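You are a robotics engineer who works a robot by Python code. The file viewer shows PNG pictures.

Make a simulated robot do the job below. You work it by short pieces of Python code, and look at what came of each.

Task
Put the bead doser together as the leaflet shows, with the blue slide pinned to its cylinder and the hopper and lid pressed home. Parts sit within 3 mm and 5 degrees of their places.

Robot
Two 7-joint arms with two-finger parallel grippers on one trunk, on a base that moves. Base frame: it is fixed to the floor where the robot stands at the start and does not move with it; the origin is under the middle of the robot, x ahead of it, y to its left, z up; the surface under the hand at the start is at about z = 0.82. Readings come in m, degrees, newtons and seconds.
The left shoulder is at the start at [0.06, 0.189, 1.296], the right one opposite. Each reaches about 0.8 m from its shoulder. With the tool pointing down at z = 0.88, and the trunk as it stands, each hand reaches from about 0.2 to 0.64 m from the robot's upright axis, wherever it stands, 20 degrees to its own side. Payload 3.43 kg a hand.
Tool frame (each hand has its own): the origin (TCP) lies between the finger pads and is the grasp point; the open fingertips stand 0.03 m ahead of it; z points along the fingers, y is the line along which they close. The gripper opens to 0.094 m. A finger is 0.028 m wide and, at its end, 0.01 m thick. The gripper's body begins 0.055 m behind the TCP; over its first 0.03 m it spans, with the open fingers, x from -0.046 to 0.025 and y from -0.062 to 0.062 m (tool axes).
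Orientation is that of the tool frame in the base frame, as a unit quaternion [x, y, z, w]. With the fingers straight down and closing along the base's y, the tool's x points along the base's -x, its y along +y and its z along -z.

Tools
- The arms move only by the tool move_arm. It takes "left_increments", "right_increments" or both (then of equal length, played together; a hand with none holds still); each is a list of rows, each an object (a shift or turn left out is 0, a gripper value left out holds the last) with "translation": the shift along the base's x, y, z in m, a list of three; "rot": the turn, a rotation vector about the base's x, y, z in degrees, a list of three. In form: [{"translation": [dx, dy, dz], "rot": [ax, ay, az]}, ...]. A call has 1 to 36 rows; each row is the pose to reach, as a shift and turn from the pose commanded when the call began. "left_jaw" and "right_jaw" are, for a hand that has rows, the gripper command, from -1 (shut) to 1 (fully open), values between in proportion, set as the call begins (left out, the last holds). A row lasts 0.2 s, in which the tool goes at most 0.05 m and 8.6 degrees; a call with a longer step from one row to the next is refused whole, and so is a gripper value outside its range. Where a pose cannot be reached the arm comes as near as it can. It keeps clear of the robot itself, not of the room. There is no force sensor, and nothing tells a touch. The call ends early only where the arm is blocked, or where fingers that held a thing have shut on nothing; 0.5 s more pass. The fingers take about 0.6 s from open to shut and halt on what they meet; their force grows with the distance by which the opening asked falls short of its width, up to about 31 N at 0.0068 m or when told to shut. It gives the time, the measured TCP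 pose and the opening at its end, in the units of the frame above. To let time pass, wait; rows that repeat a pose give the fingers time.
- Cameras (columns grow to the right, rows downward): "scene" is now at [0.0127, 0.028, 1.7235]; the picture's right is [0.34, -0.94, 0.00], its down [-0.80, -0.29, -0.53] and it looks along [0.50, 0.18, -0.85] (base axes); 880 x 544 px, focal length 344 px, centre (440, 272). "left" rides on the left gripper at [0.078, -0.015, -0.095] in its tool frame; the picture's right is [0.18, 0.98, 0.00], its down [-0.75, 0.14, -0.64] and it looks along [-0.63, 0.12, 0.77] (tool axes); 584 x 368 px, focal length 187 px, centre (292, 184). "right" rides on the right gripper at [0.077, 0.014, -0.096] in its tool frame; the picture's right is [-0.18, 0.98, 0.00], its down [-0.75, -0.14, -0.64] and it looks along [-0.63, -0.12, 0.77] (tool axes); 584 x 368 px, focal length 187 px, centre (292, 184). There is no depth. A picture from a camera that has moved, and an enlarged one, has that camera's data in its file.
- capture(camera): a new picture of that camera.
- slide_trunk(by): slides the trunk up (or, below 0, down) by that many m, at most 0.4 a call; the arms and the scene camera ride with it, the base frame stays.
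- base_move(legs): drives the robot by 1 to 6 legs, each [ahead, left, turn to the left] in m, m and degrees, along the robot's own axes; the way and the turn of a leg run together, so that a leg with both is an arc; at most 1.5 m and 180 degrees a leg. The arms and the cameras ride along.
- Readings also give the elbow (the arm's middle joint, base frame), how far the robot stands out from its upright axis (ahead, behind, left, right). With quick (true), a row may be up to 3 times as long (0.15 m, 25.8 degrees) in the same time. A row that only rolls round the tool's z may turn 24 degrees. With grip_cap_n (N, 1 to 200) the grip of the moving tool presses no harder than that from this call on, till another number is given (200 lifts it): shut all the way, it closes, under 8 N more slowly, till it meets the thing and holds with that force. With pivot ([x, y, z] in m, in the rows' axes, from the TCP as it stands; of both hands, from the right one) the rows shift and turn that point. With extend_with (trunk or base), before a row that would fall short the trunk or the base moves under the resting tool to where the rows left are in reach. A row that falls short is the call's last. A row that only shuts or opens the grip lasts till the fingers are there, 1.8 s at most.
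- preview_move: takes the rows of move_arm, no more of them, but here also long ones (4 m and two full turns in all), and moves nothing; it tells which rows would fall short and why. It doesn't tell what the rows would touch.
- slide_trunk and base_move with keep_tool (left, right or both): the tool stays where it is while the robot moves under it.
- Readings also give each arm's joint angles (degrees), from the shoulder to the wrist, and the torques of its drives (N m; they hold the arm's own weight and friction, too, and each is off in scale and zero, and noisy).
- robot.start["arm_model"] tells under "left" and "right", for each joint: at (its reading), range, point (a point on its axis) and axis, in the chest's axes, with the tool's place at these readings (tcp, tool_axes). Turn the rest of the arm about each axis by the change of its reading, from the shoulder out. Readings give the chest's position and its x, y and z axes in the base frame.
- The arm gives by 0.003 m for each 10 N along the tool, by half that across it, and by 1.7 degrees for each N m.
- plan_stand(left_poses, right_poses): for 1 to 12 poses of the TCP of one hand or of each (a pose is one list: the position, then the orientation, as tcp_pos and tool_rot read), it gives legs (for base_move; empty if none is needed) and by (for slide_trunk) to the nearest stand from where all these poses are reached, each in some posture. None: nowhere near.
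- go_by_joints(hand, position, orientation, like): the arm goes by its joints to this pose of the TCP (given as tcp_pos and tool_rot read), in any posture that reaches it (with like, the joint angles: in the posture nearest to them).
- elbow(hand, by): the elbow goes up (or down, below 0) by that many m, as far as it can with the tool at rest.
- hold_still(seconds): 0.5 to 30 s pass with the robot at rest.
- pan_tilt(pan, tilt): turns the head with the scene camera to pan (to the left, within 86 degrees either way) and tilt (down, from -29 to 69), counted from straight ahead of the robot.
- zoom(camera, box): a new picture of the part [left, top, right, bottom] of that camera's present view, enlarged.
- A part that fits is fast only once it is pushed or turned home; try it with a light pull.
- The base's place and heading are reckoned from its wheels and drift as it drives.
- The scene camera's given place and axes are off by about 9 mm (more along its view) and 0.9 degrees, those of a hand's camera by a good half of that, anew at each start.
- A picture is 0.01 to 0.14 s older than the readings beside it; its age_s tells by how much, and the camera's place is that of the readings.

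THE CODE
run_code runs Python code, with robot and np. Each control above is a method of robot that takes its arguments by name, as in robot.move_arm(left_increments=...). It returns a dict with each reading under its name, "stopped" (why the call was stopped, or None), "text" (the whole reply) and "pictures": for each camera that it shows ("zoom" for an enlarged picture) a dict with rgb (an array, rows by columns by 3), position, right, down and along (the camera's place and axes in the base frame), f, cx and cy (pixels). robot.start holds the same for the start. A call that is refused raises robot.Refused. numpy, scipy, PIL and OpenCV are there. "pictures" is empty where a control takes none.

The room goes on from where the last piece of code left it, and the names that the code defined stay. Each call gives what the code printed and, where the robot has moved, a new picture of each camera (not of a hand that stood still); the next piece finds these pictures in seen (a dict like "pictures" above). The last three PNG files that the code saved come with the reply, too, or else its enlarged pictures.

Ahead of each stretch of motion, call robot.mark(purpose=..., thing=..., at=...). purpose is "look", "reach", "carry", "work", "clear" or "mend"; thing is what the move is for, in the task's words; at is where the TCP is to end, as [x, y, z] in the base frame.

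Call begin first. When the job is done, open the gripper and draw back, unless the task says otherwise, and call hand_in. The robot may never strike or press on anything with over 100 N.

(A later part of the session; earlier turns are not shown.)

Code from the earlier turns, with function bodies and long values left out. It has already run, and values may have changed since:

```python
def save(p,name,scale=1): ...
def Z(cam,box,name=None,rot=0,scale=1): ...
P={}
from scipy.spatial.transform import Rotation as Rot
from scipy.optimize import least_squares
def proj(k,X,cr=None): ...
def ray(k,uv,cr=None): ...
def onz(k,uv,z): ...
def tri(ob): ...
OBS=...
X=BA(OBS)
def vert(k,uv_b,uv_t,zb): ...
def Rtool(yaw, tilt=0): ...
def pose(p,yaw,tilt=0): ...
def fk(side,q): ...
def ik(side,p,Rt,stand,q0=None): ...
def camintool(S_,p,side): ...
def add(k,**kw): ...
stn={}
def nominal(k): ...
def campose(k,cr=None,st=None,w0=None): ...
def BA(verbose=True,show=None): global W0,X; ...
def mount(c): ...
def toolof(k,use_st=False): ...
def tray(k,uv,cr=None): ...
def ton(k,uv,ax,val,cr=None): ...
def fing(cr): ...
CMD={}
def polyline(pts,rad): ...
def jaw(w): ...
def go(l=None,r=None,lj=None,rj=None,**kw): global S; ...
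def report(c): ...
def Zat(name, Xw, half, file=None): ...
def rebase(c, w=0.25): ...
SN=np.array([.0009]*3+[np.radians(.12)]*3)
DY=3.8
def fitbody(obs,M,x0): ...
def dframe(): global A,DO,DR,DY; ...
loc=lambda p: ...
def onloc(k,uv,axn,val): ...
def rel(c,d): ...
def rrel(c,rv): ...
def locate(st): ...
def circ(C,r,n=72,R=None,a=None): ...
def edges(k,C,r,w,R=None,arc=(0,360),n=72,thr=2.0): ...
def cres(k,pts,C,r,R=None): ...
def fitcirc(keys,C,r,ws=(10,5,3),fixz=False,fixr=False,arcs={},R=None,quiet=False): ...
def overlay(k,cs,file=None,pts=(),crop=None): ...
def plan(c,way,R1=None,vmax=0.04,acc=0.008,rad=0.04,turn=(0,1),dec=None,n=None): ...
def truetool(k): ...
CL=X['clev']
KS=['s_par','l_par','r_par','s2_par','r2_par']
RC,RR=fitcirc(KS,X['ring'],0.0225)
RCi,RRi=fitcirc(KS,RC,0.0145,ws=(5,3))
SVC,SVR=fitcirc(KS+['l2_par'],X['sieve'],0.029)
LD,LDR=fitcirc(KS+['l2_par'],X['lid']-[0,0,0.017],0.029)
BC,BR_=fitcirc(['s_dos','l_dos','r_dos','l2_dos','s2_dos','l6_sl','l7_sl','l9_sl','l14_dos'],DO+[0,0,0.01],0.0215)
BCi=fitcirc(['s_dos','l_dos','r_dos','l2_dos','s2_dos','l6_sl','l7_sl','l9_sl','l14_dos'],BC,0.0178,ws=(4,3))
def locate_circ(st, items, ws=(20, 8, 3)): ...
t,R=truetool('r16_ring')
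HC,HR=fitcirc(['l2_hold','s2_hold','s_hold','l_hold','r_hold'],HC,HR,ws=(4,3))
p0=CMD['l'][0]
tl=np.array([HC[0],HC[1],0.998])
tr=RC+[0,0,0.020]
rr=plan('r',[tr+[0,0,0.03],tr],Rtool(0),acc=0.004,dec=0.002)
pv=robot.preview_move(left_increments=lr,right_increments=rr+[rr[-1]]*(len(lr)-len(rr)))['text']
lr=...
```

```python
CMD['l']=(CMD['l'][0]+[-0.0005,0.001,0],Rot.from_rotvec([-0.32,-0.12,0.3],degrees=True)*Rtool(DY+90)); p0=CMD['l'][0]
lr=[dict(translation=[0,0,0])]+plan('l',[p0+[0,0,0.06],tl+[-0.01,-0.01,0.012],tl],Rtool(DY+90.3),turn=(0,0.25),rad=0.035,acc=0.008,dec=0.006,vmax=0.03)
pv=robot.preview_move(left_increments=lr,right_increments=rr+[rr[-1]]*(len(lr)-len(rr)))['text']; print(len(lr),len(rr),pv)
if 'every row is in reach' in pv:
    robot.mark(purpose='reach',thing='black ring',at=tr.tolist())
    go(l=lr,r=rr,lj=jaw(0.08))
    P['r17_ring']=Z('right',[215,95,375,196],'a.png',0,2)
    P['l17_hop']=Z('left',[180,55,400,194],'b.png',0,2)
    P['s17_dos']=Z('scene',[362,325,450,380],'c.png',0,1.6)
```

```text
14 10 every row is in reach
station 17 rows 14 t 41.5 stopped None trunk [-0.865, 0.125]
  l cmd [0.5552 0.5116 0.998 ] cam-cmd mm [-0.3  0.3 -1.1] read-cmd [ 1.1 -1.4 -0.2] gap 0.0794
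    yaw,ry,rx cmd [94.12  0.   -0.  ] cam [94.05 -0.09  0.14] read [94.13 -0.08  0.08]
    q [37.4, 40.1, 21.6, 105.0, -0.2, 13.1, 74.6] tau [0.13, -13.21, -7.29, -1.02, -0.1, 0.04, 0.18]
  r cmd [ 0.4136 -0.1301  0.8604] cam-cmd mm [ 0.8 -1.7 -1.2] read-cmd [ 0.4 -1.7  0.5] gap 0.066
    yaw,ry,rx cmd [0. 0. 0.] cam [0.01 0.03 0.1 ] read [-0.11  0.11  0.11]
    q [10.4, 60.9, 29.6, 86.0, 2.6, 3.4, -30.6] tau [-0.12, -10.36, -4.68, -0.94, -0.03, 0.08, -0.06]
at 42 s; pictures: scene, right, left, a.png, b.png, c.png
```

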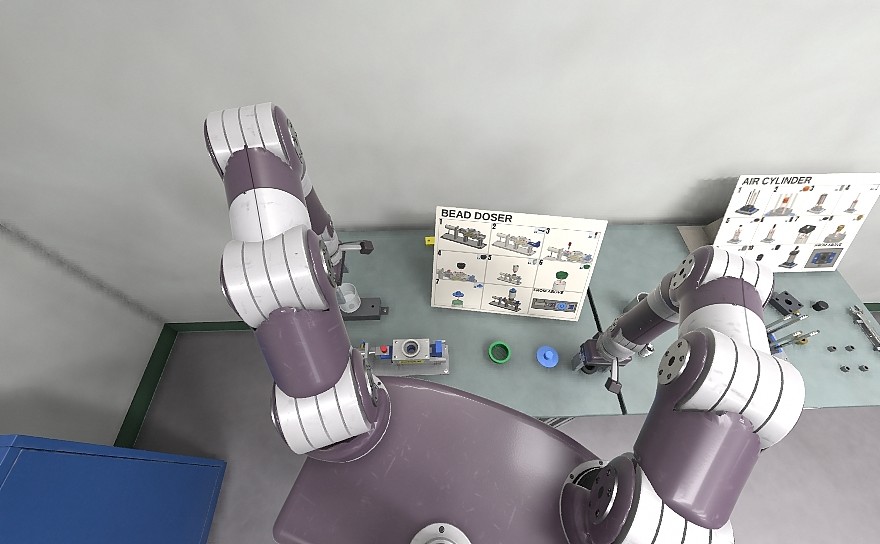

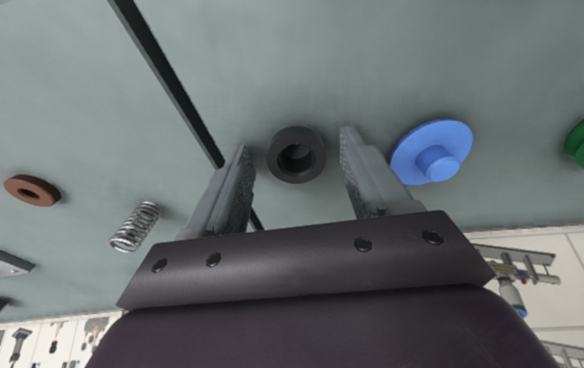

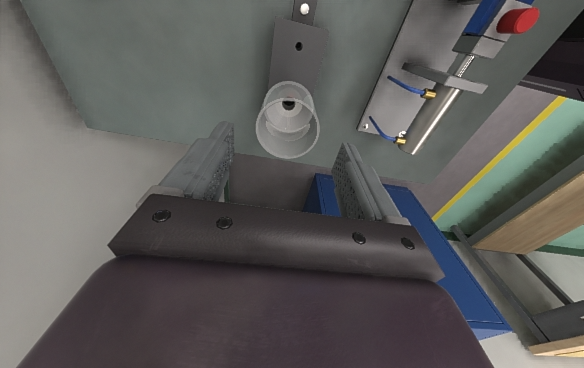

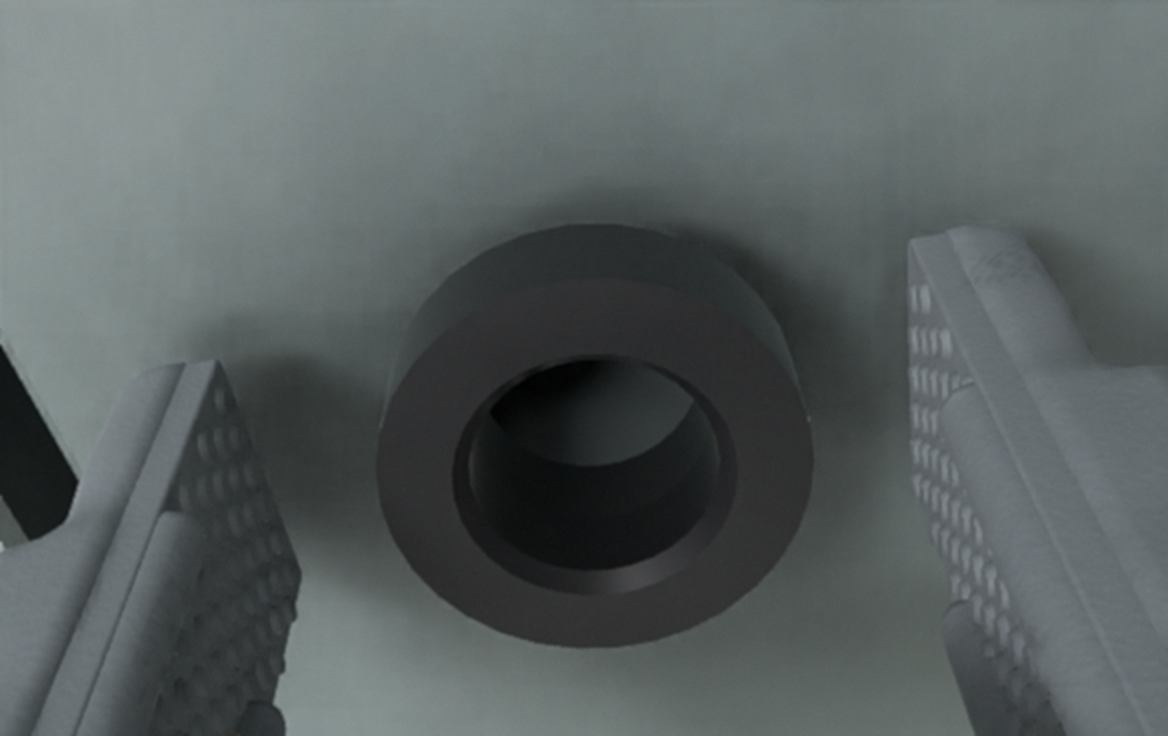

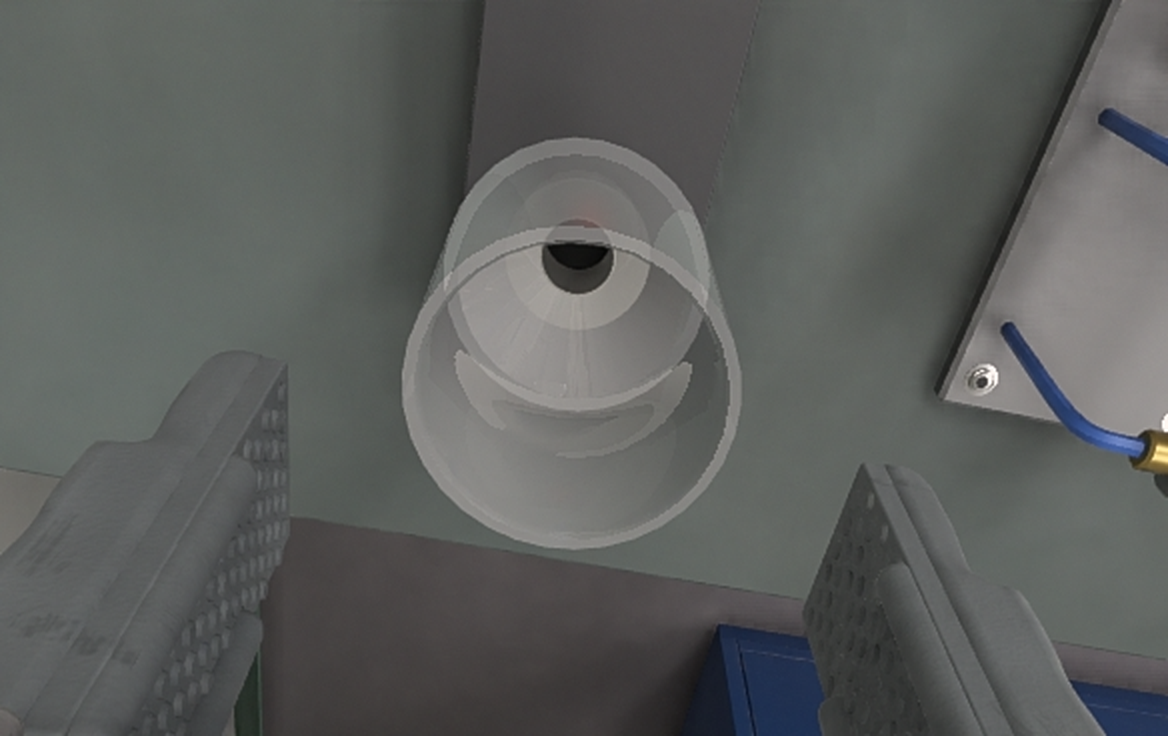

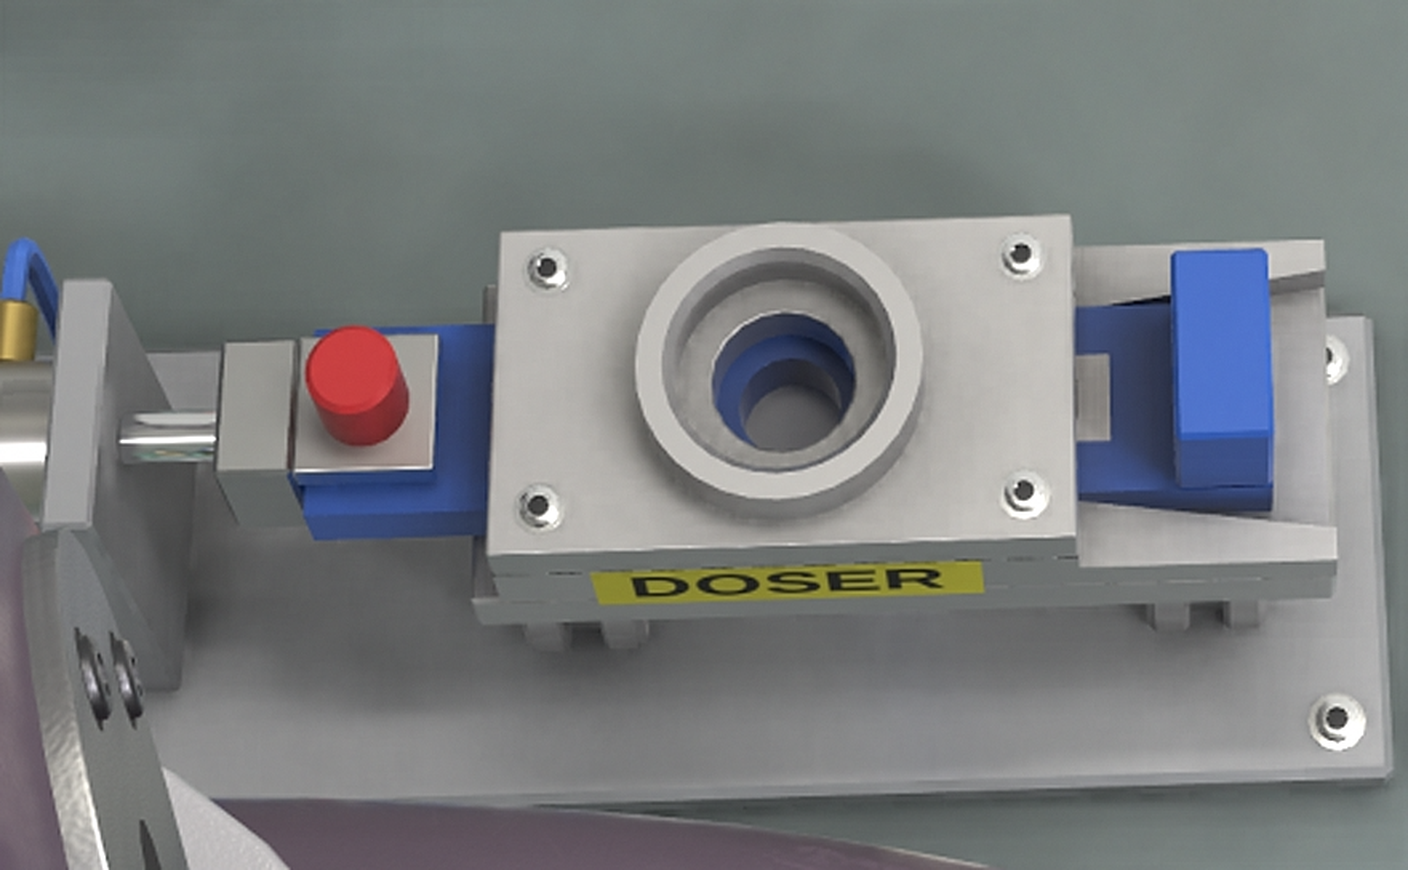

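```python
locate_circ('r17',[('r17_ring',RC,RR,(-100,100)),('r17_ring',RCi,RRi),('r17_all',LD,LDR,(30,160))],ws=(12,6,3))
t,R=truetool('r17_ring'); rt=R.inv().apply(RC-t); print('ring in tool',rt*1000)
robot.mark(purpose='reach',thing='black ring',at=CMD['r'][0].tolist())
go(r=[dict(translation=[0,0,0])],rj=-1)
P['r18_ring']=Z('right',[215,95,375,196],'a.png',0,2)
```

```text
r17 [-0.82  0.37 -0.06] [-0.02  0.01 -0.08] [(72, 0.3), (65, 0.2), (53, 0.2)]
tool [ 0.4136 -0.1316  0.8591] -cmd [-0.03 -1.48 -1.31] ypr [-0.07  0.04  0.08]
ring in tool [-0.042   1.4506 18.6897]
station 18 rows 1 t 42.5 stopped None trunk [-0.865, 0.125]
  r cmd [ 0.4136 -0.1301  0.8604] cam-cmd mm [-0.5 -3.1 -0.9] read-cmd [-0.6 -1.6  0.8] gap 0.0407
    yaw,ry,rx cmd [0. 0. 0.] cam [-0.04  0.17  0.13] read [-0.23  0.34  0.12]
    q [10.4, 61.0, 29.5, 86.2, 0.9, 3.5, -28.9] tau [-0.1, -10.38, -4.57, -0.87, -0.14, 0.03, 0.05]
at 43 s; pictures: scene, right, a.png
```

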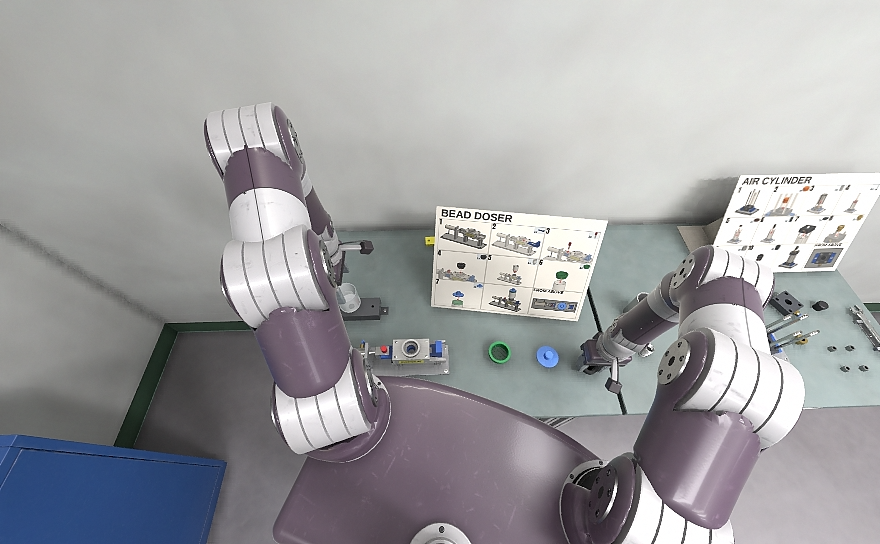

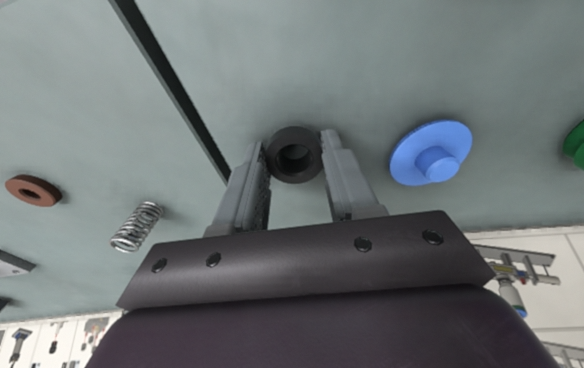

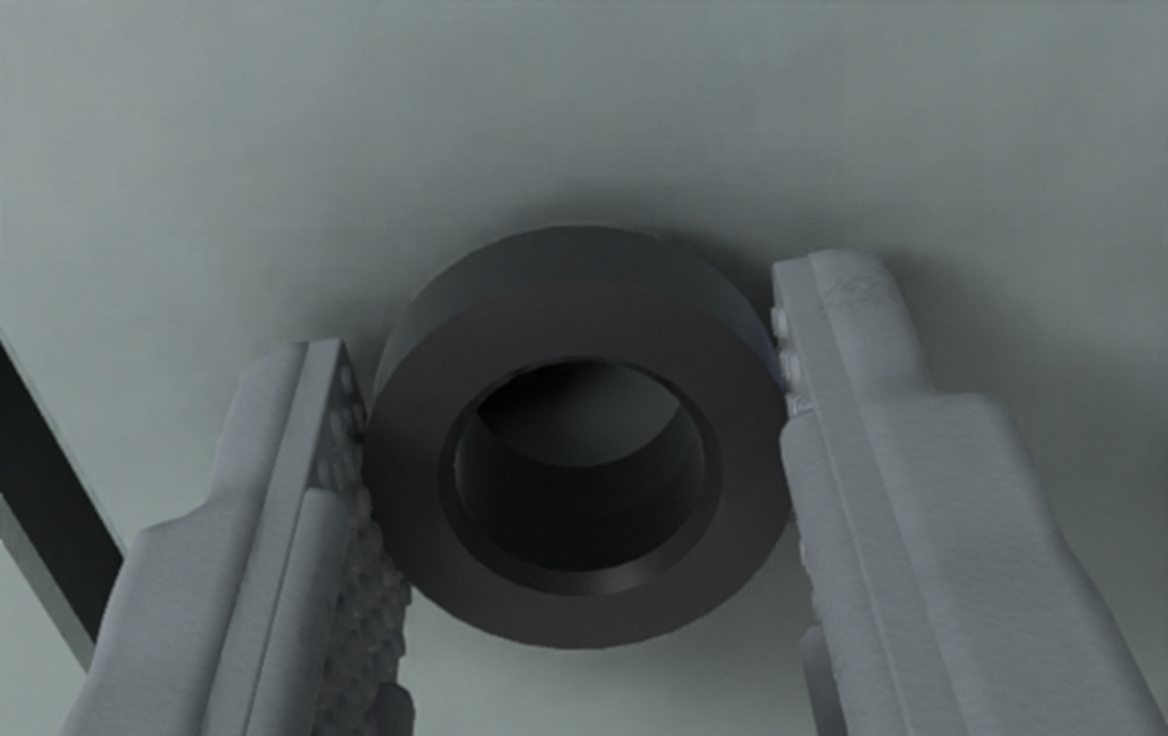

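```python
CMD['r']=(CMD['r'][0]+[0,-0.0008,-0.0008],Rot.from_rotvec([0.1,0.1,0],degrees=True)*CMD['r'][1]); p0=CMD['r'][0]
tr=np.array([BC[0],BC[1],0.971])
rr=plan('r',[p0+[0,0.005,0.09],tr+[0,-0.02,0.035],tr],Rtool(DY),rad=[0.05,0.03],acc=0.008,dec=0.005)
pv=robot.preview_move(right_increments=rr)['text']; print(len(rr),pv)
if 'every row is in reach' in pv:
    robot.mark(purpose='carry',thing='black ring',at=tr.tolist())
    go(r=rr)
    P['r19_ring']=Z('right',[205,85,385,198],'a.png',0,2)
    P['r19_dos']=Z('right',[140,40,470,248],'b.png',0,2)
    P['s19_dos']=Z('scene',[362,315,450,370],'c.png',0,1.6)
```

```text
21 every row is in reach
station 19 rows 21 t 47.6 stopped None trunk [-0.865, 0.125]
  r cmd [0.4168 0.3301 0.971 ] cam-cmd mm [0.3 0.  1.7] read-cmd [ 0.4  0.9 -0.7] gap 0.0407
    yaw,ry,rx cmd [ 3.82  0.   -0.  ] cam [ 3.68 -0.05 -0.47] read [ 3.78 -0.01 -0.34]
    q [-61.6, 50.8, 21.5, 82.8, -0.8, 25.1, 40.9] tau [0.08, -11.62, -5.91, -2.18, -0.07, 0.03, -0.07]
at 48 s; pictures: scene, right, a.png, b.png, c.png
```

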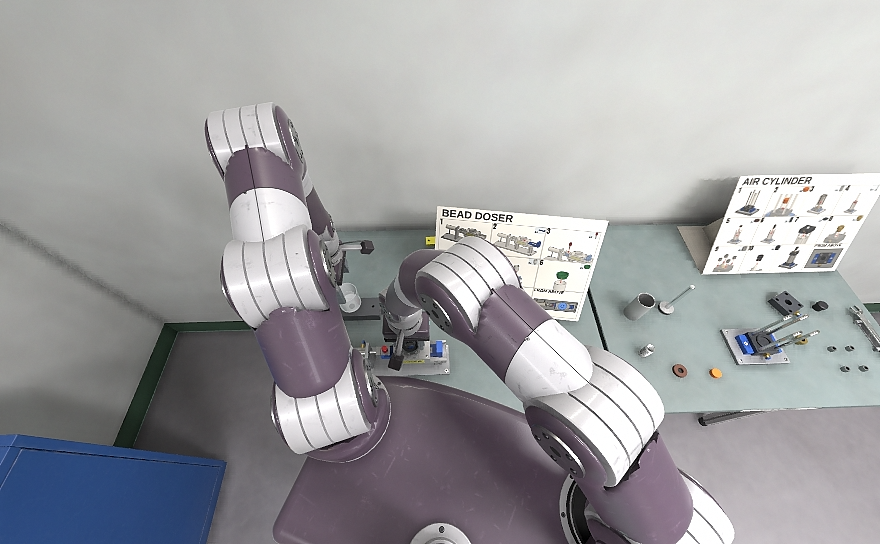

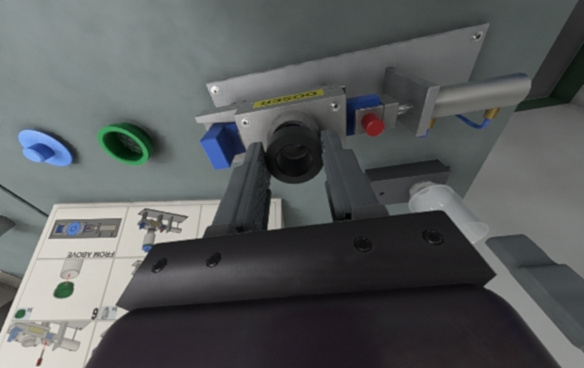

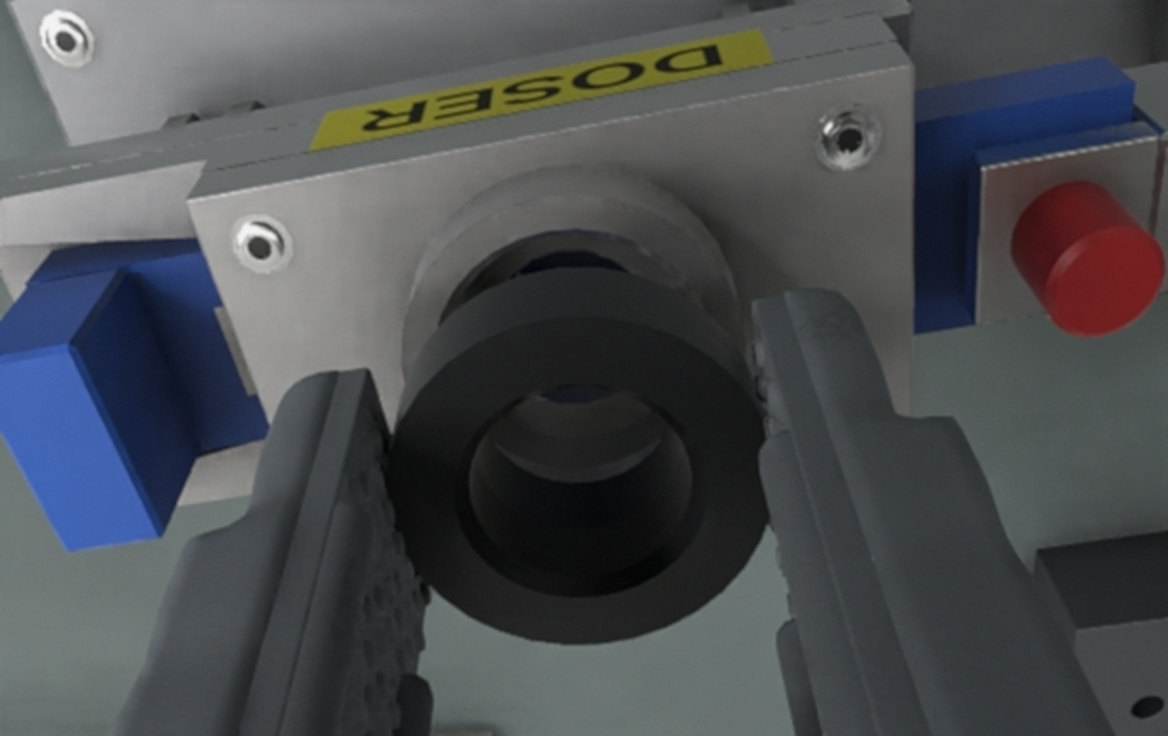

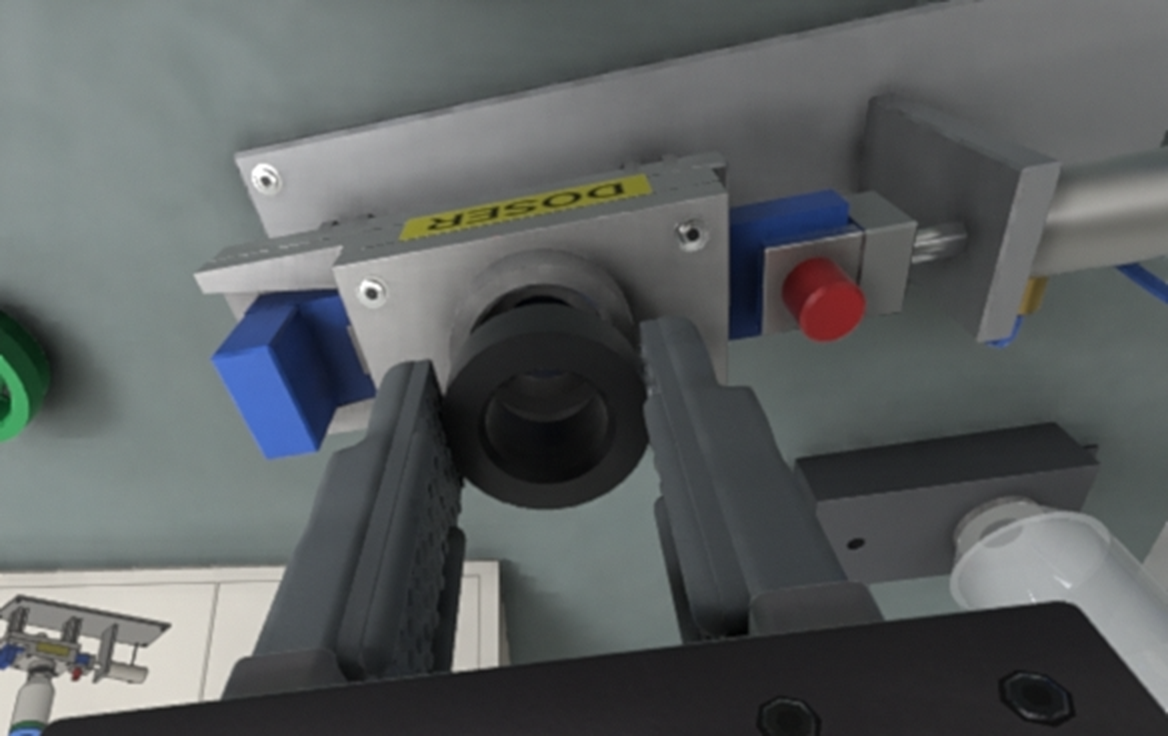

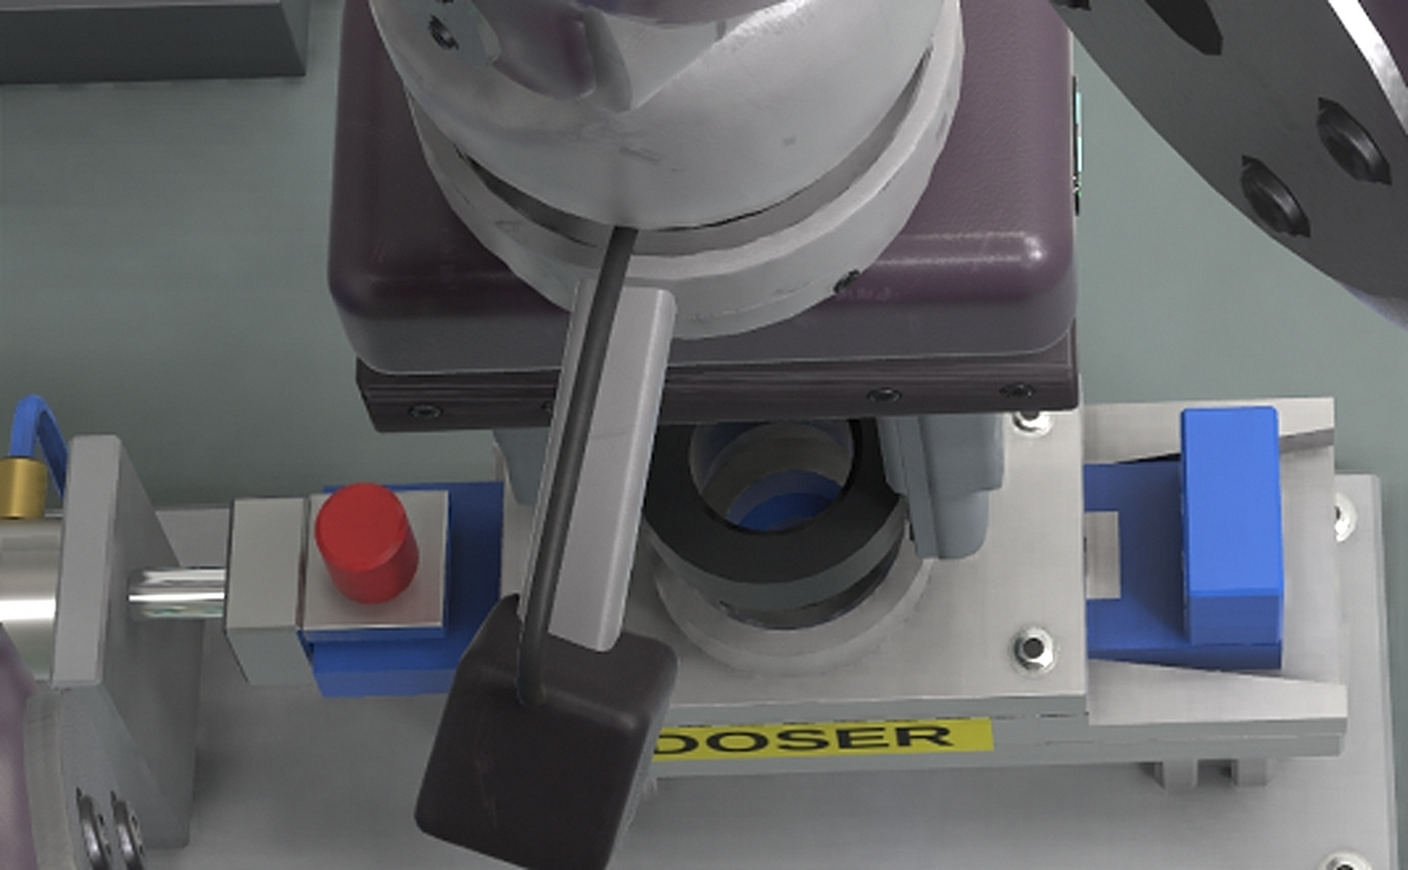

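```python
add('r19_ring',bs_nm=(65,41),sc_nm=(260,247),sc_np=(849,140),tp_nm=(187,201),tp_np=(912,64),cl_nm=(980,167),cl_fm=(975,324),h_nm=(1076,630),h_nm_b=(1037,550))
add('r19_dos',rail_n_out=(194,273),rail_n_in=(203,293),h_np=(1099,463),h_np_b=(1054,423),leafL=(498,562))
add('s19_dos',sc_nm=(1034,648),tp_nm=(1085,694),rail_n_out=(1348,718),rail_n_in=(1346,685),rail_f_out=(1334,397),cl_nm=(445,626),cl_fm=(448,490),h_nm_b=(304,74))
locate('r19'); locate('s19'); t,R=truetool('r19_ring')
c,_=fitcirc(['r19_ring'],t+R.apply([0,0,0.0187]),RR,ws=(8,4,3),fixz=True,fixr=True,arcs={'r19_ring':(-65,65)})
c2,_=fitcirc(['r19_ring'],c-[0,0,0.012],RR,ws=(8,4,3),fixz=True,fixr=True,arcs={'r19_ring':(125,235)})
c3,_=fitcirc(['r19_ring','s19_dos'],c-[0,0,0.012],RR,ws=(6,4,3),fixr=True,arcs={'r19_ring':(125,235),'s19_dos':(140,250)})
print(loc(c)-loc(BC),loc(c2)-loc(BC),loc(c3)-loc(BC),loc(t)-loc(BC))
pc,_=fitcirc(['r19_ring','s19_dos'],CL+[0,0,0.015],0.007,ws=(6,3)); print('pin top',loc(pc)-loc(CL))
overlay('r19_ring',[(c,RR),(BC,BR_),BCi],'a.png')
```

```text
r19 [-1.    0.35 -1.28] [ 0.13 -0.03  0.11] rms 0.82
s19 [0.3  0.26 0.37] [-0.    0.02 -0.02] rms 0.89
tool [0.4161 0.3308 0.9714] -cmd [-0.65  0.73  0.38] ypr [ 3.78 -0.08 -0.34]
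circle [0.4161 0.3306 0.9527] r 20.96 {'r19_ring': (71, 0.2)}
circle [0.4164 0.3307 0.9407] r 20.96 {'r19_ring': (62, 0.4)}
circle [0.416  0.3307 0.9416] r 20.96 {'r19_ring': (64, 0.4), 's19_dos': (61, 0.4)}
[-0.6  0.6 31.5] [-0.4  0.6 19.5] [-0.8  0.6 20.5] [-0.6  0.8 50.2]
circle [0.4122 0.3951 0.923 ] r 6.97 {'r19_ring': (62, 0.5), 's19_dos': (69, 0.3)}
pin top [-0.2  0.1 15.3]
at 48 s; pictures: a.png
```

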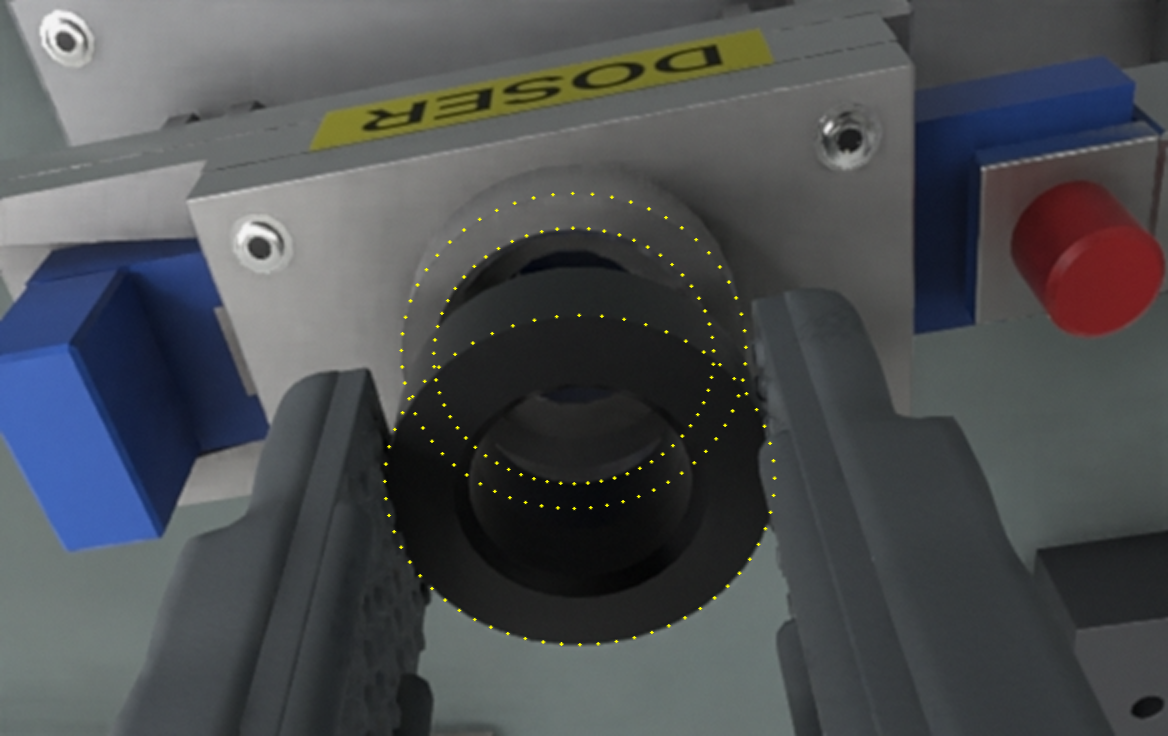

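```python
tr=rel('r',[0.6,-0.7,-21.5])
robot.mark(purpose='carry',thing='black ring',at=tr.tolist())
go(r=plan('r',[rel('r',[0.6,-0.7,-6]),tr],rrel('r',[0.3,0.1,0]),turn=(0,0.4),acc=0.003,dec=0.001,vmax=0.004,rad=0.002))
P['r20_ring']=Z('right',[205,85,385,198],'a.png',0,2)
P['s20_dos']=Z('scene',[362,315,450,370],'c.png',0,1.6)
```

```text
station 20 rows 8 t 49.3 stopped None trunk [-0.865, 0.125]
  r cmd [0.4174 0.3294 0.9495] cam-cmd mm [-0.3 -0.6  2.4] read-cmd [-0.2 -0.5  3.1] gap 0.0407
    yaw,ry,rx cmd [3.82 0.12 0.29] cam [ 3.81 -0.06  0.03] read [ 3.67 -0.23  0.01]
    q [-61.3, 53.4, 22.1, 81.2, 0.0, 23.1, 39.9] tau [-0.29, -9.1, -4.5, -1.7, -0.08, 0.39, 0.03]
at 49 s; pictures: scene, right, a.png, c.png
```

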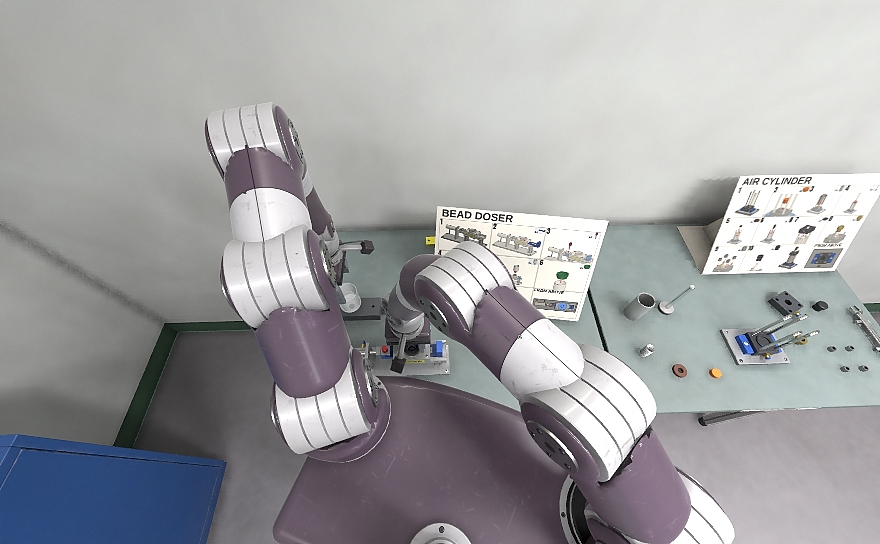

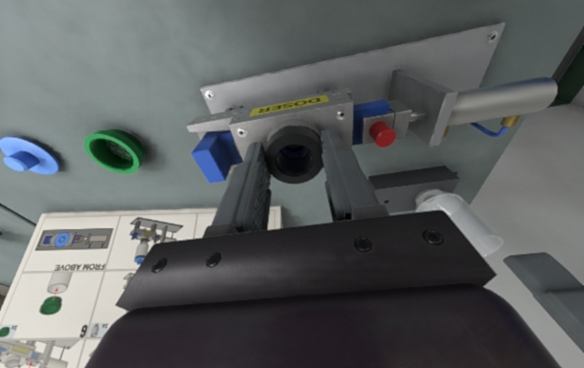

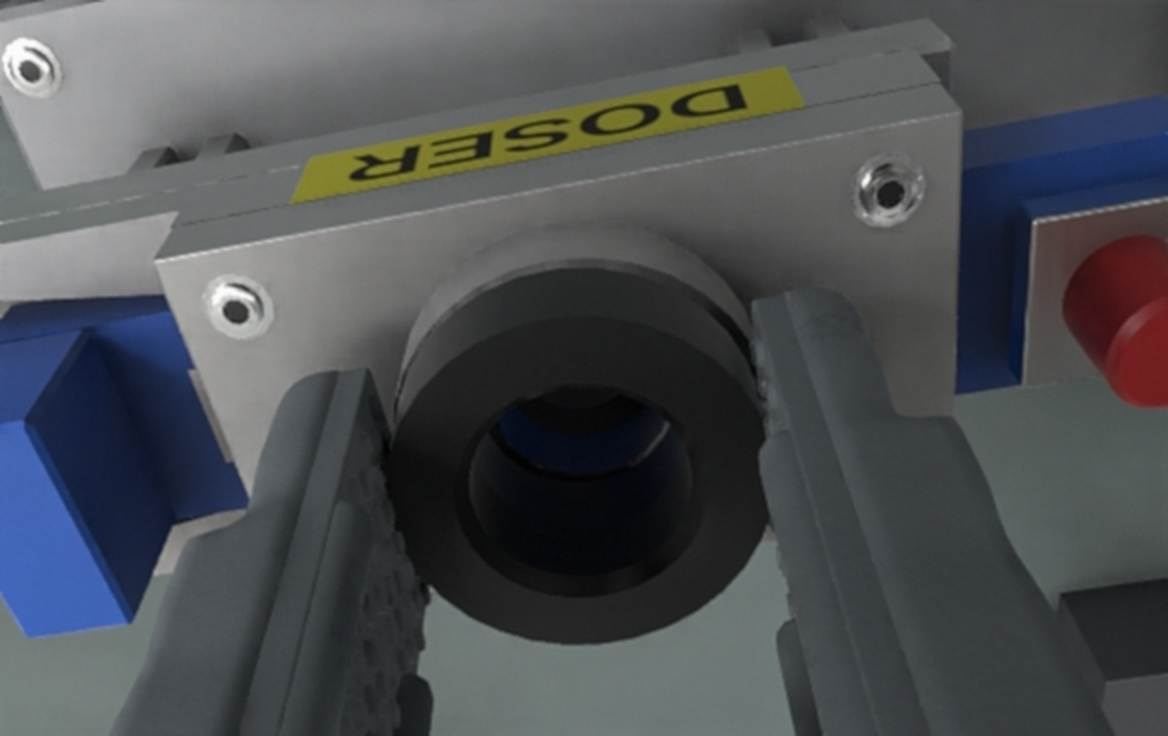

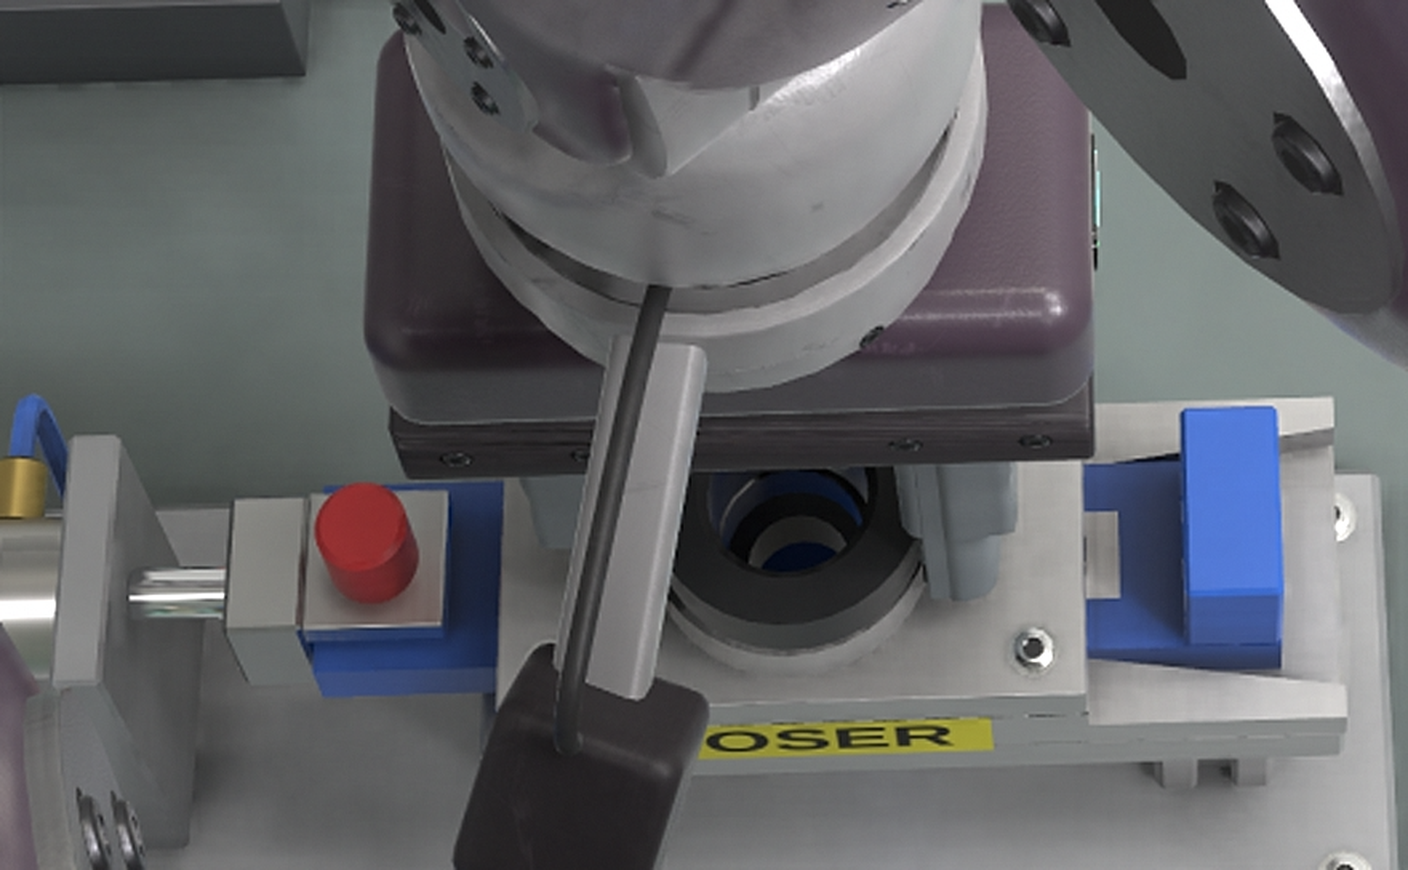

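```python
add('r20_ring',bs_nm=(30,69),sc_nm=(236,310),sc_np=(890,193),tp_nm=(155,262),tp_np=(960,111),cl_nm=(1030,221),cl_fm=(1021,385),h_nm=(1108,684),h_nm_b=(1058,595))
locate('r20'); t,R=truetool('r20_ring'); print(loc(t)-loc(BC))
report('l')
P['l20_hop']=Z('left',[180,0,440,164],'a.png',0,2)
for n in ['h_scr','h_nm','h_fm','h_nm_b','bs_np']: print(n,proj('l20_hop',X[n]).round())
Z('scene',[492,258,540,288],'b.png',0,1.2)
```

```text
r20 [-0.78  0.54  0.64] [ 0.06 -0.01  0.01] rms 1.48
tool [0.4163 0.3295 0.9525] -cmd [-1.07  0.05  3.02] ypr [ 3.82 -0.08  0.1 ]
[-0.5 -0.6 31.4]
  l cmd [0.5552 0.5116 0.998 ] cam-cmd mm [ 0.2  0.3 -0.4] read-cmd [ 1.1 -1.  -0.2] gap 0.0794
    yaw,ry,rx cmd [94.12  0.   -0.  ] cam [94.06 -0.02  0.15] read [94.13 -0.08  0.08]
    q [37.2, 40.0, 21.7, 105.0, -0.4, 13.0, 75.1] tau [0.15, -12.75, -7.19, -1.29, -0.12, 0.04, 0.17]
h_scr [558.  38.]
h_nm [671. 135.]
h_fm [428.  71.]
h_nm_b [652. 133.]
bs_np [1001.  602.]
at 49 s; pictures: a.png, b.png
```

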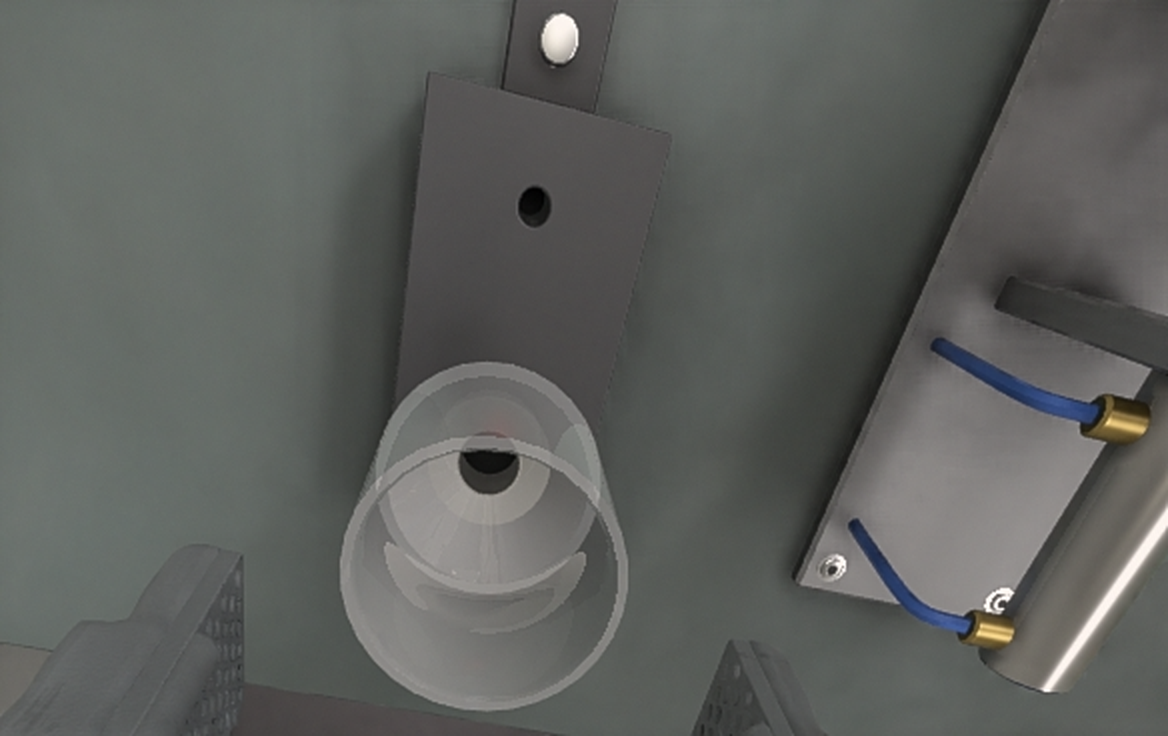

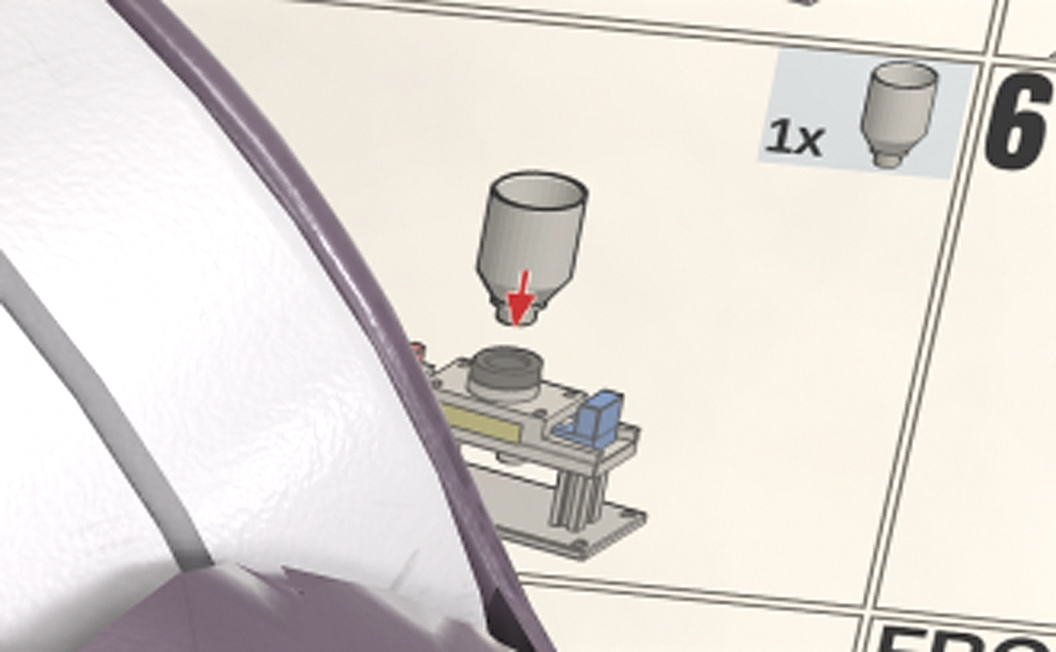

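```python
add('l20_hop',h_scr=(560,39),h_nm=(672,135),h_fm=(428,71),bs_np=(1001,603))
locate('l20')
HC,HR=fitcirc(['l2_hold','s2_hold','s_hold','l_hold','r_hold','l20_hop'],HC,HR,ws=(4,3))
HB,HBR=fitcirc(['l2_hold','s2_hold','s_hold','l_hold','l20_hop'],HC-[0,0,0.06],HR,ws=(8,4,3),arcs={'l2_hold':(110,250),'s2_hold':(120,280),'s_hold':(140,300),'l_hold':(110,260),'l20_hop':(210,350)})
t,R=truetool('l20_hop'); CMD['l']=(t,R)
tl=HC-[0,0,0.015]
lr=plan('l',[tl+[0,0,0.055],tl],Rtool(DY+90.3),acc=0.003,dec=0.0015,vmax=0.01,turn=(0,0.3))
CMD['r']=(CMD['r'][0]+[-0.0008,0.0004,0.0004],Rot.from_rotvec([-0.2,-0.15,0],degrees=True)*CMD['r'][1]); p0=CMD['r'][0]
tr=np.array([SVC[0],SVC[1],0.912])
rr=[dict(translation=[0,0,0.001])]*2+plan('r',[p0+[0,0,0.052],[tr[0],tr[1]+0.03,0.985],tr],Rtool(40),turn=(0.12,0.9),rad=[0.025,0.05],acc=0.008,dec=0.006)
lr=lr+[lr[-1]]*(len(rr)-len(lr))
pv=robot.preview_move(left_increments=lr,right_increments=rr)['text']; print(len(lr),len(rr),pv)
if 'every row is in reach' in pv:
    robot.mark(purpose='reach',thing='hopper',at=tl.tolist())
    go(l=lr,r=rr,rj=jaw(0.078))
    P['l21_hop']=Z('left',[160,50,420,214],'a.png',0,2)
    Zat('r21_ring',BC+[0,0,0.005],60,'b.png')
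    P['s21_dos']=Z('scene',[362,325,450,380],'c.png',0,1.6)
```

```text
l20 [ 0.09  0.04 -0.16] [-0.02 -0.02  0.06] rms 0.58
circle [0.5553 0.5116 0.9353] r 28.97 {'l2_hold': (72, 0.3), 's2_hold': (72, 0.5), 's_hold': (72, 0.5), 'l_hold': (72, 0.9), 'r_hold': (61, 0.5), 'l20_hop': (71, 1.0)}
circle [0.5553 0.5116 0.8743] r 29.01 {'l2_hold': (72, 0.3), 's2_hold': (65, 0.5), 's_hold': (72, 0.3), 'l_hold': (71, 0.7), 'l20_hop': (72, 0.0)}
tool [0.5554 0.5118 0.9974] -cmd [ 0.22  0.26 -0.59] ypr [94.12 -0.04  0.14]
16 16 every row is in reach
station 21 rows 16 t 52.8 stopped None trunk [-0.865, 0.125]
  l cmd [0.5553 0.5116 0.9203] cam-cmd mm [ 0.   0.9 -0. ] read-cmd [0.8 0.8 0.9] gap 0.0794
    yaw,ry,rx cmd [94.12  0.   -0.  ] cam [94.1   0.24 -0.05] read [94.13  0.24 -0.09]
    q [37.4, 52.6, 24.3, 96.1, -0.1, 7.1, 74.6] tau [0.2, -14.03, -6.97, -0.44, -0.17, 0.07, 0.2]
  r cmd [0.4413 0.1012 0.912 ] cam-cmd mm [ 0.8 -0.4  0.3] read-cmd [-0.2 -1.5  1.1] gap 0.0773
    yaw,ry,rx cmd [40.  0. -0.] cam [40.17 -0.01  0.06] read [39.99  0.04  0.11]
    q [-29.0, 48.9, 33.3, 92.5, 1.1, 5.2, -29.9] tau [0.04, -10.33, -4.47, -0.88, -0.11, -0.01, 0.04]
at 53 s; pictures: scene, right, left, a.png, b.png, c.png
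```

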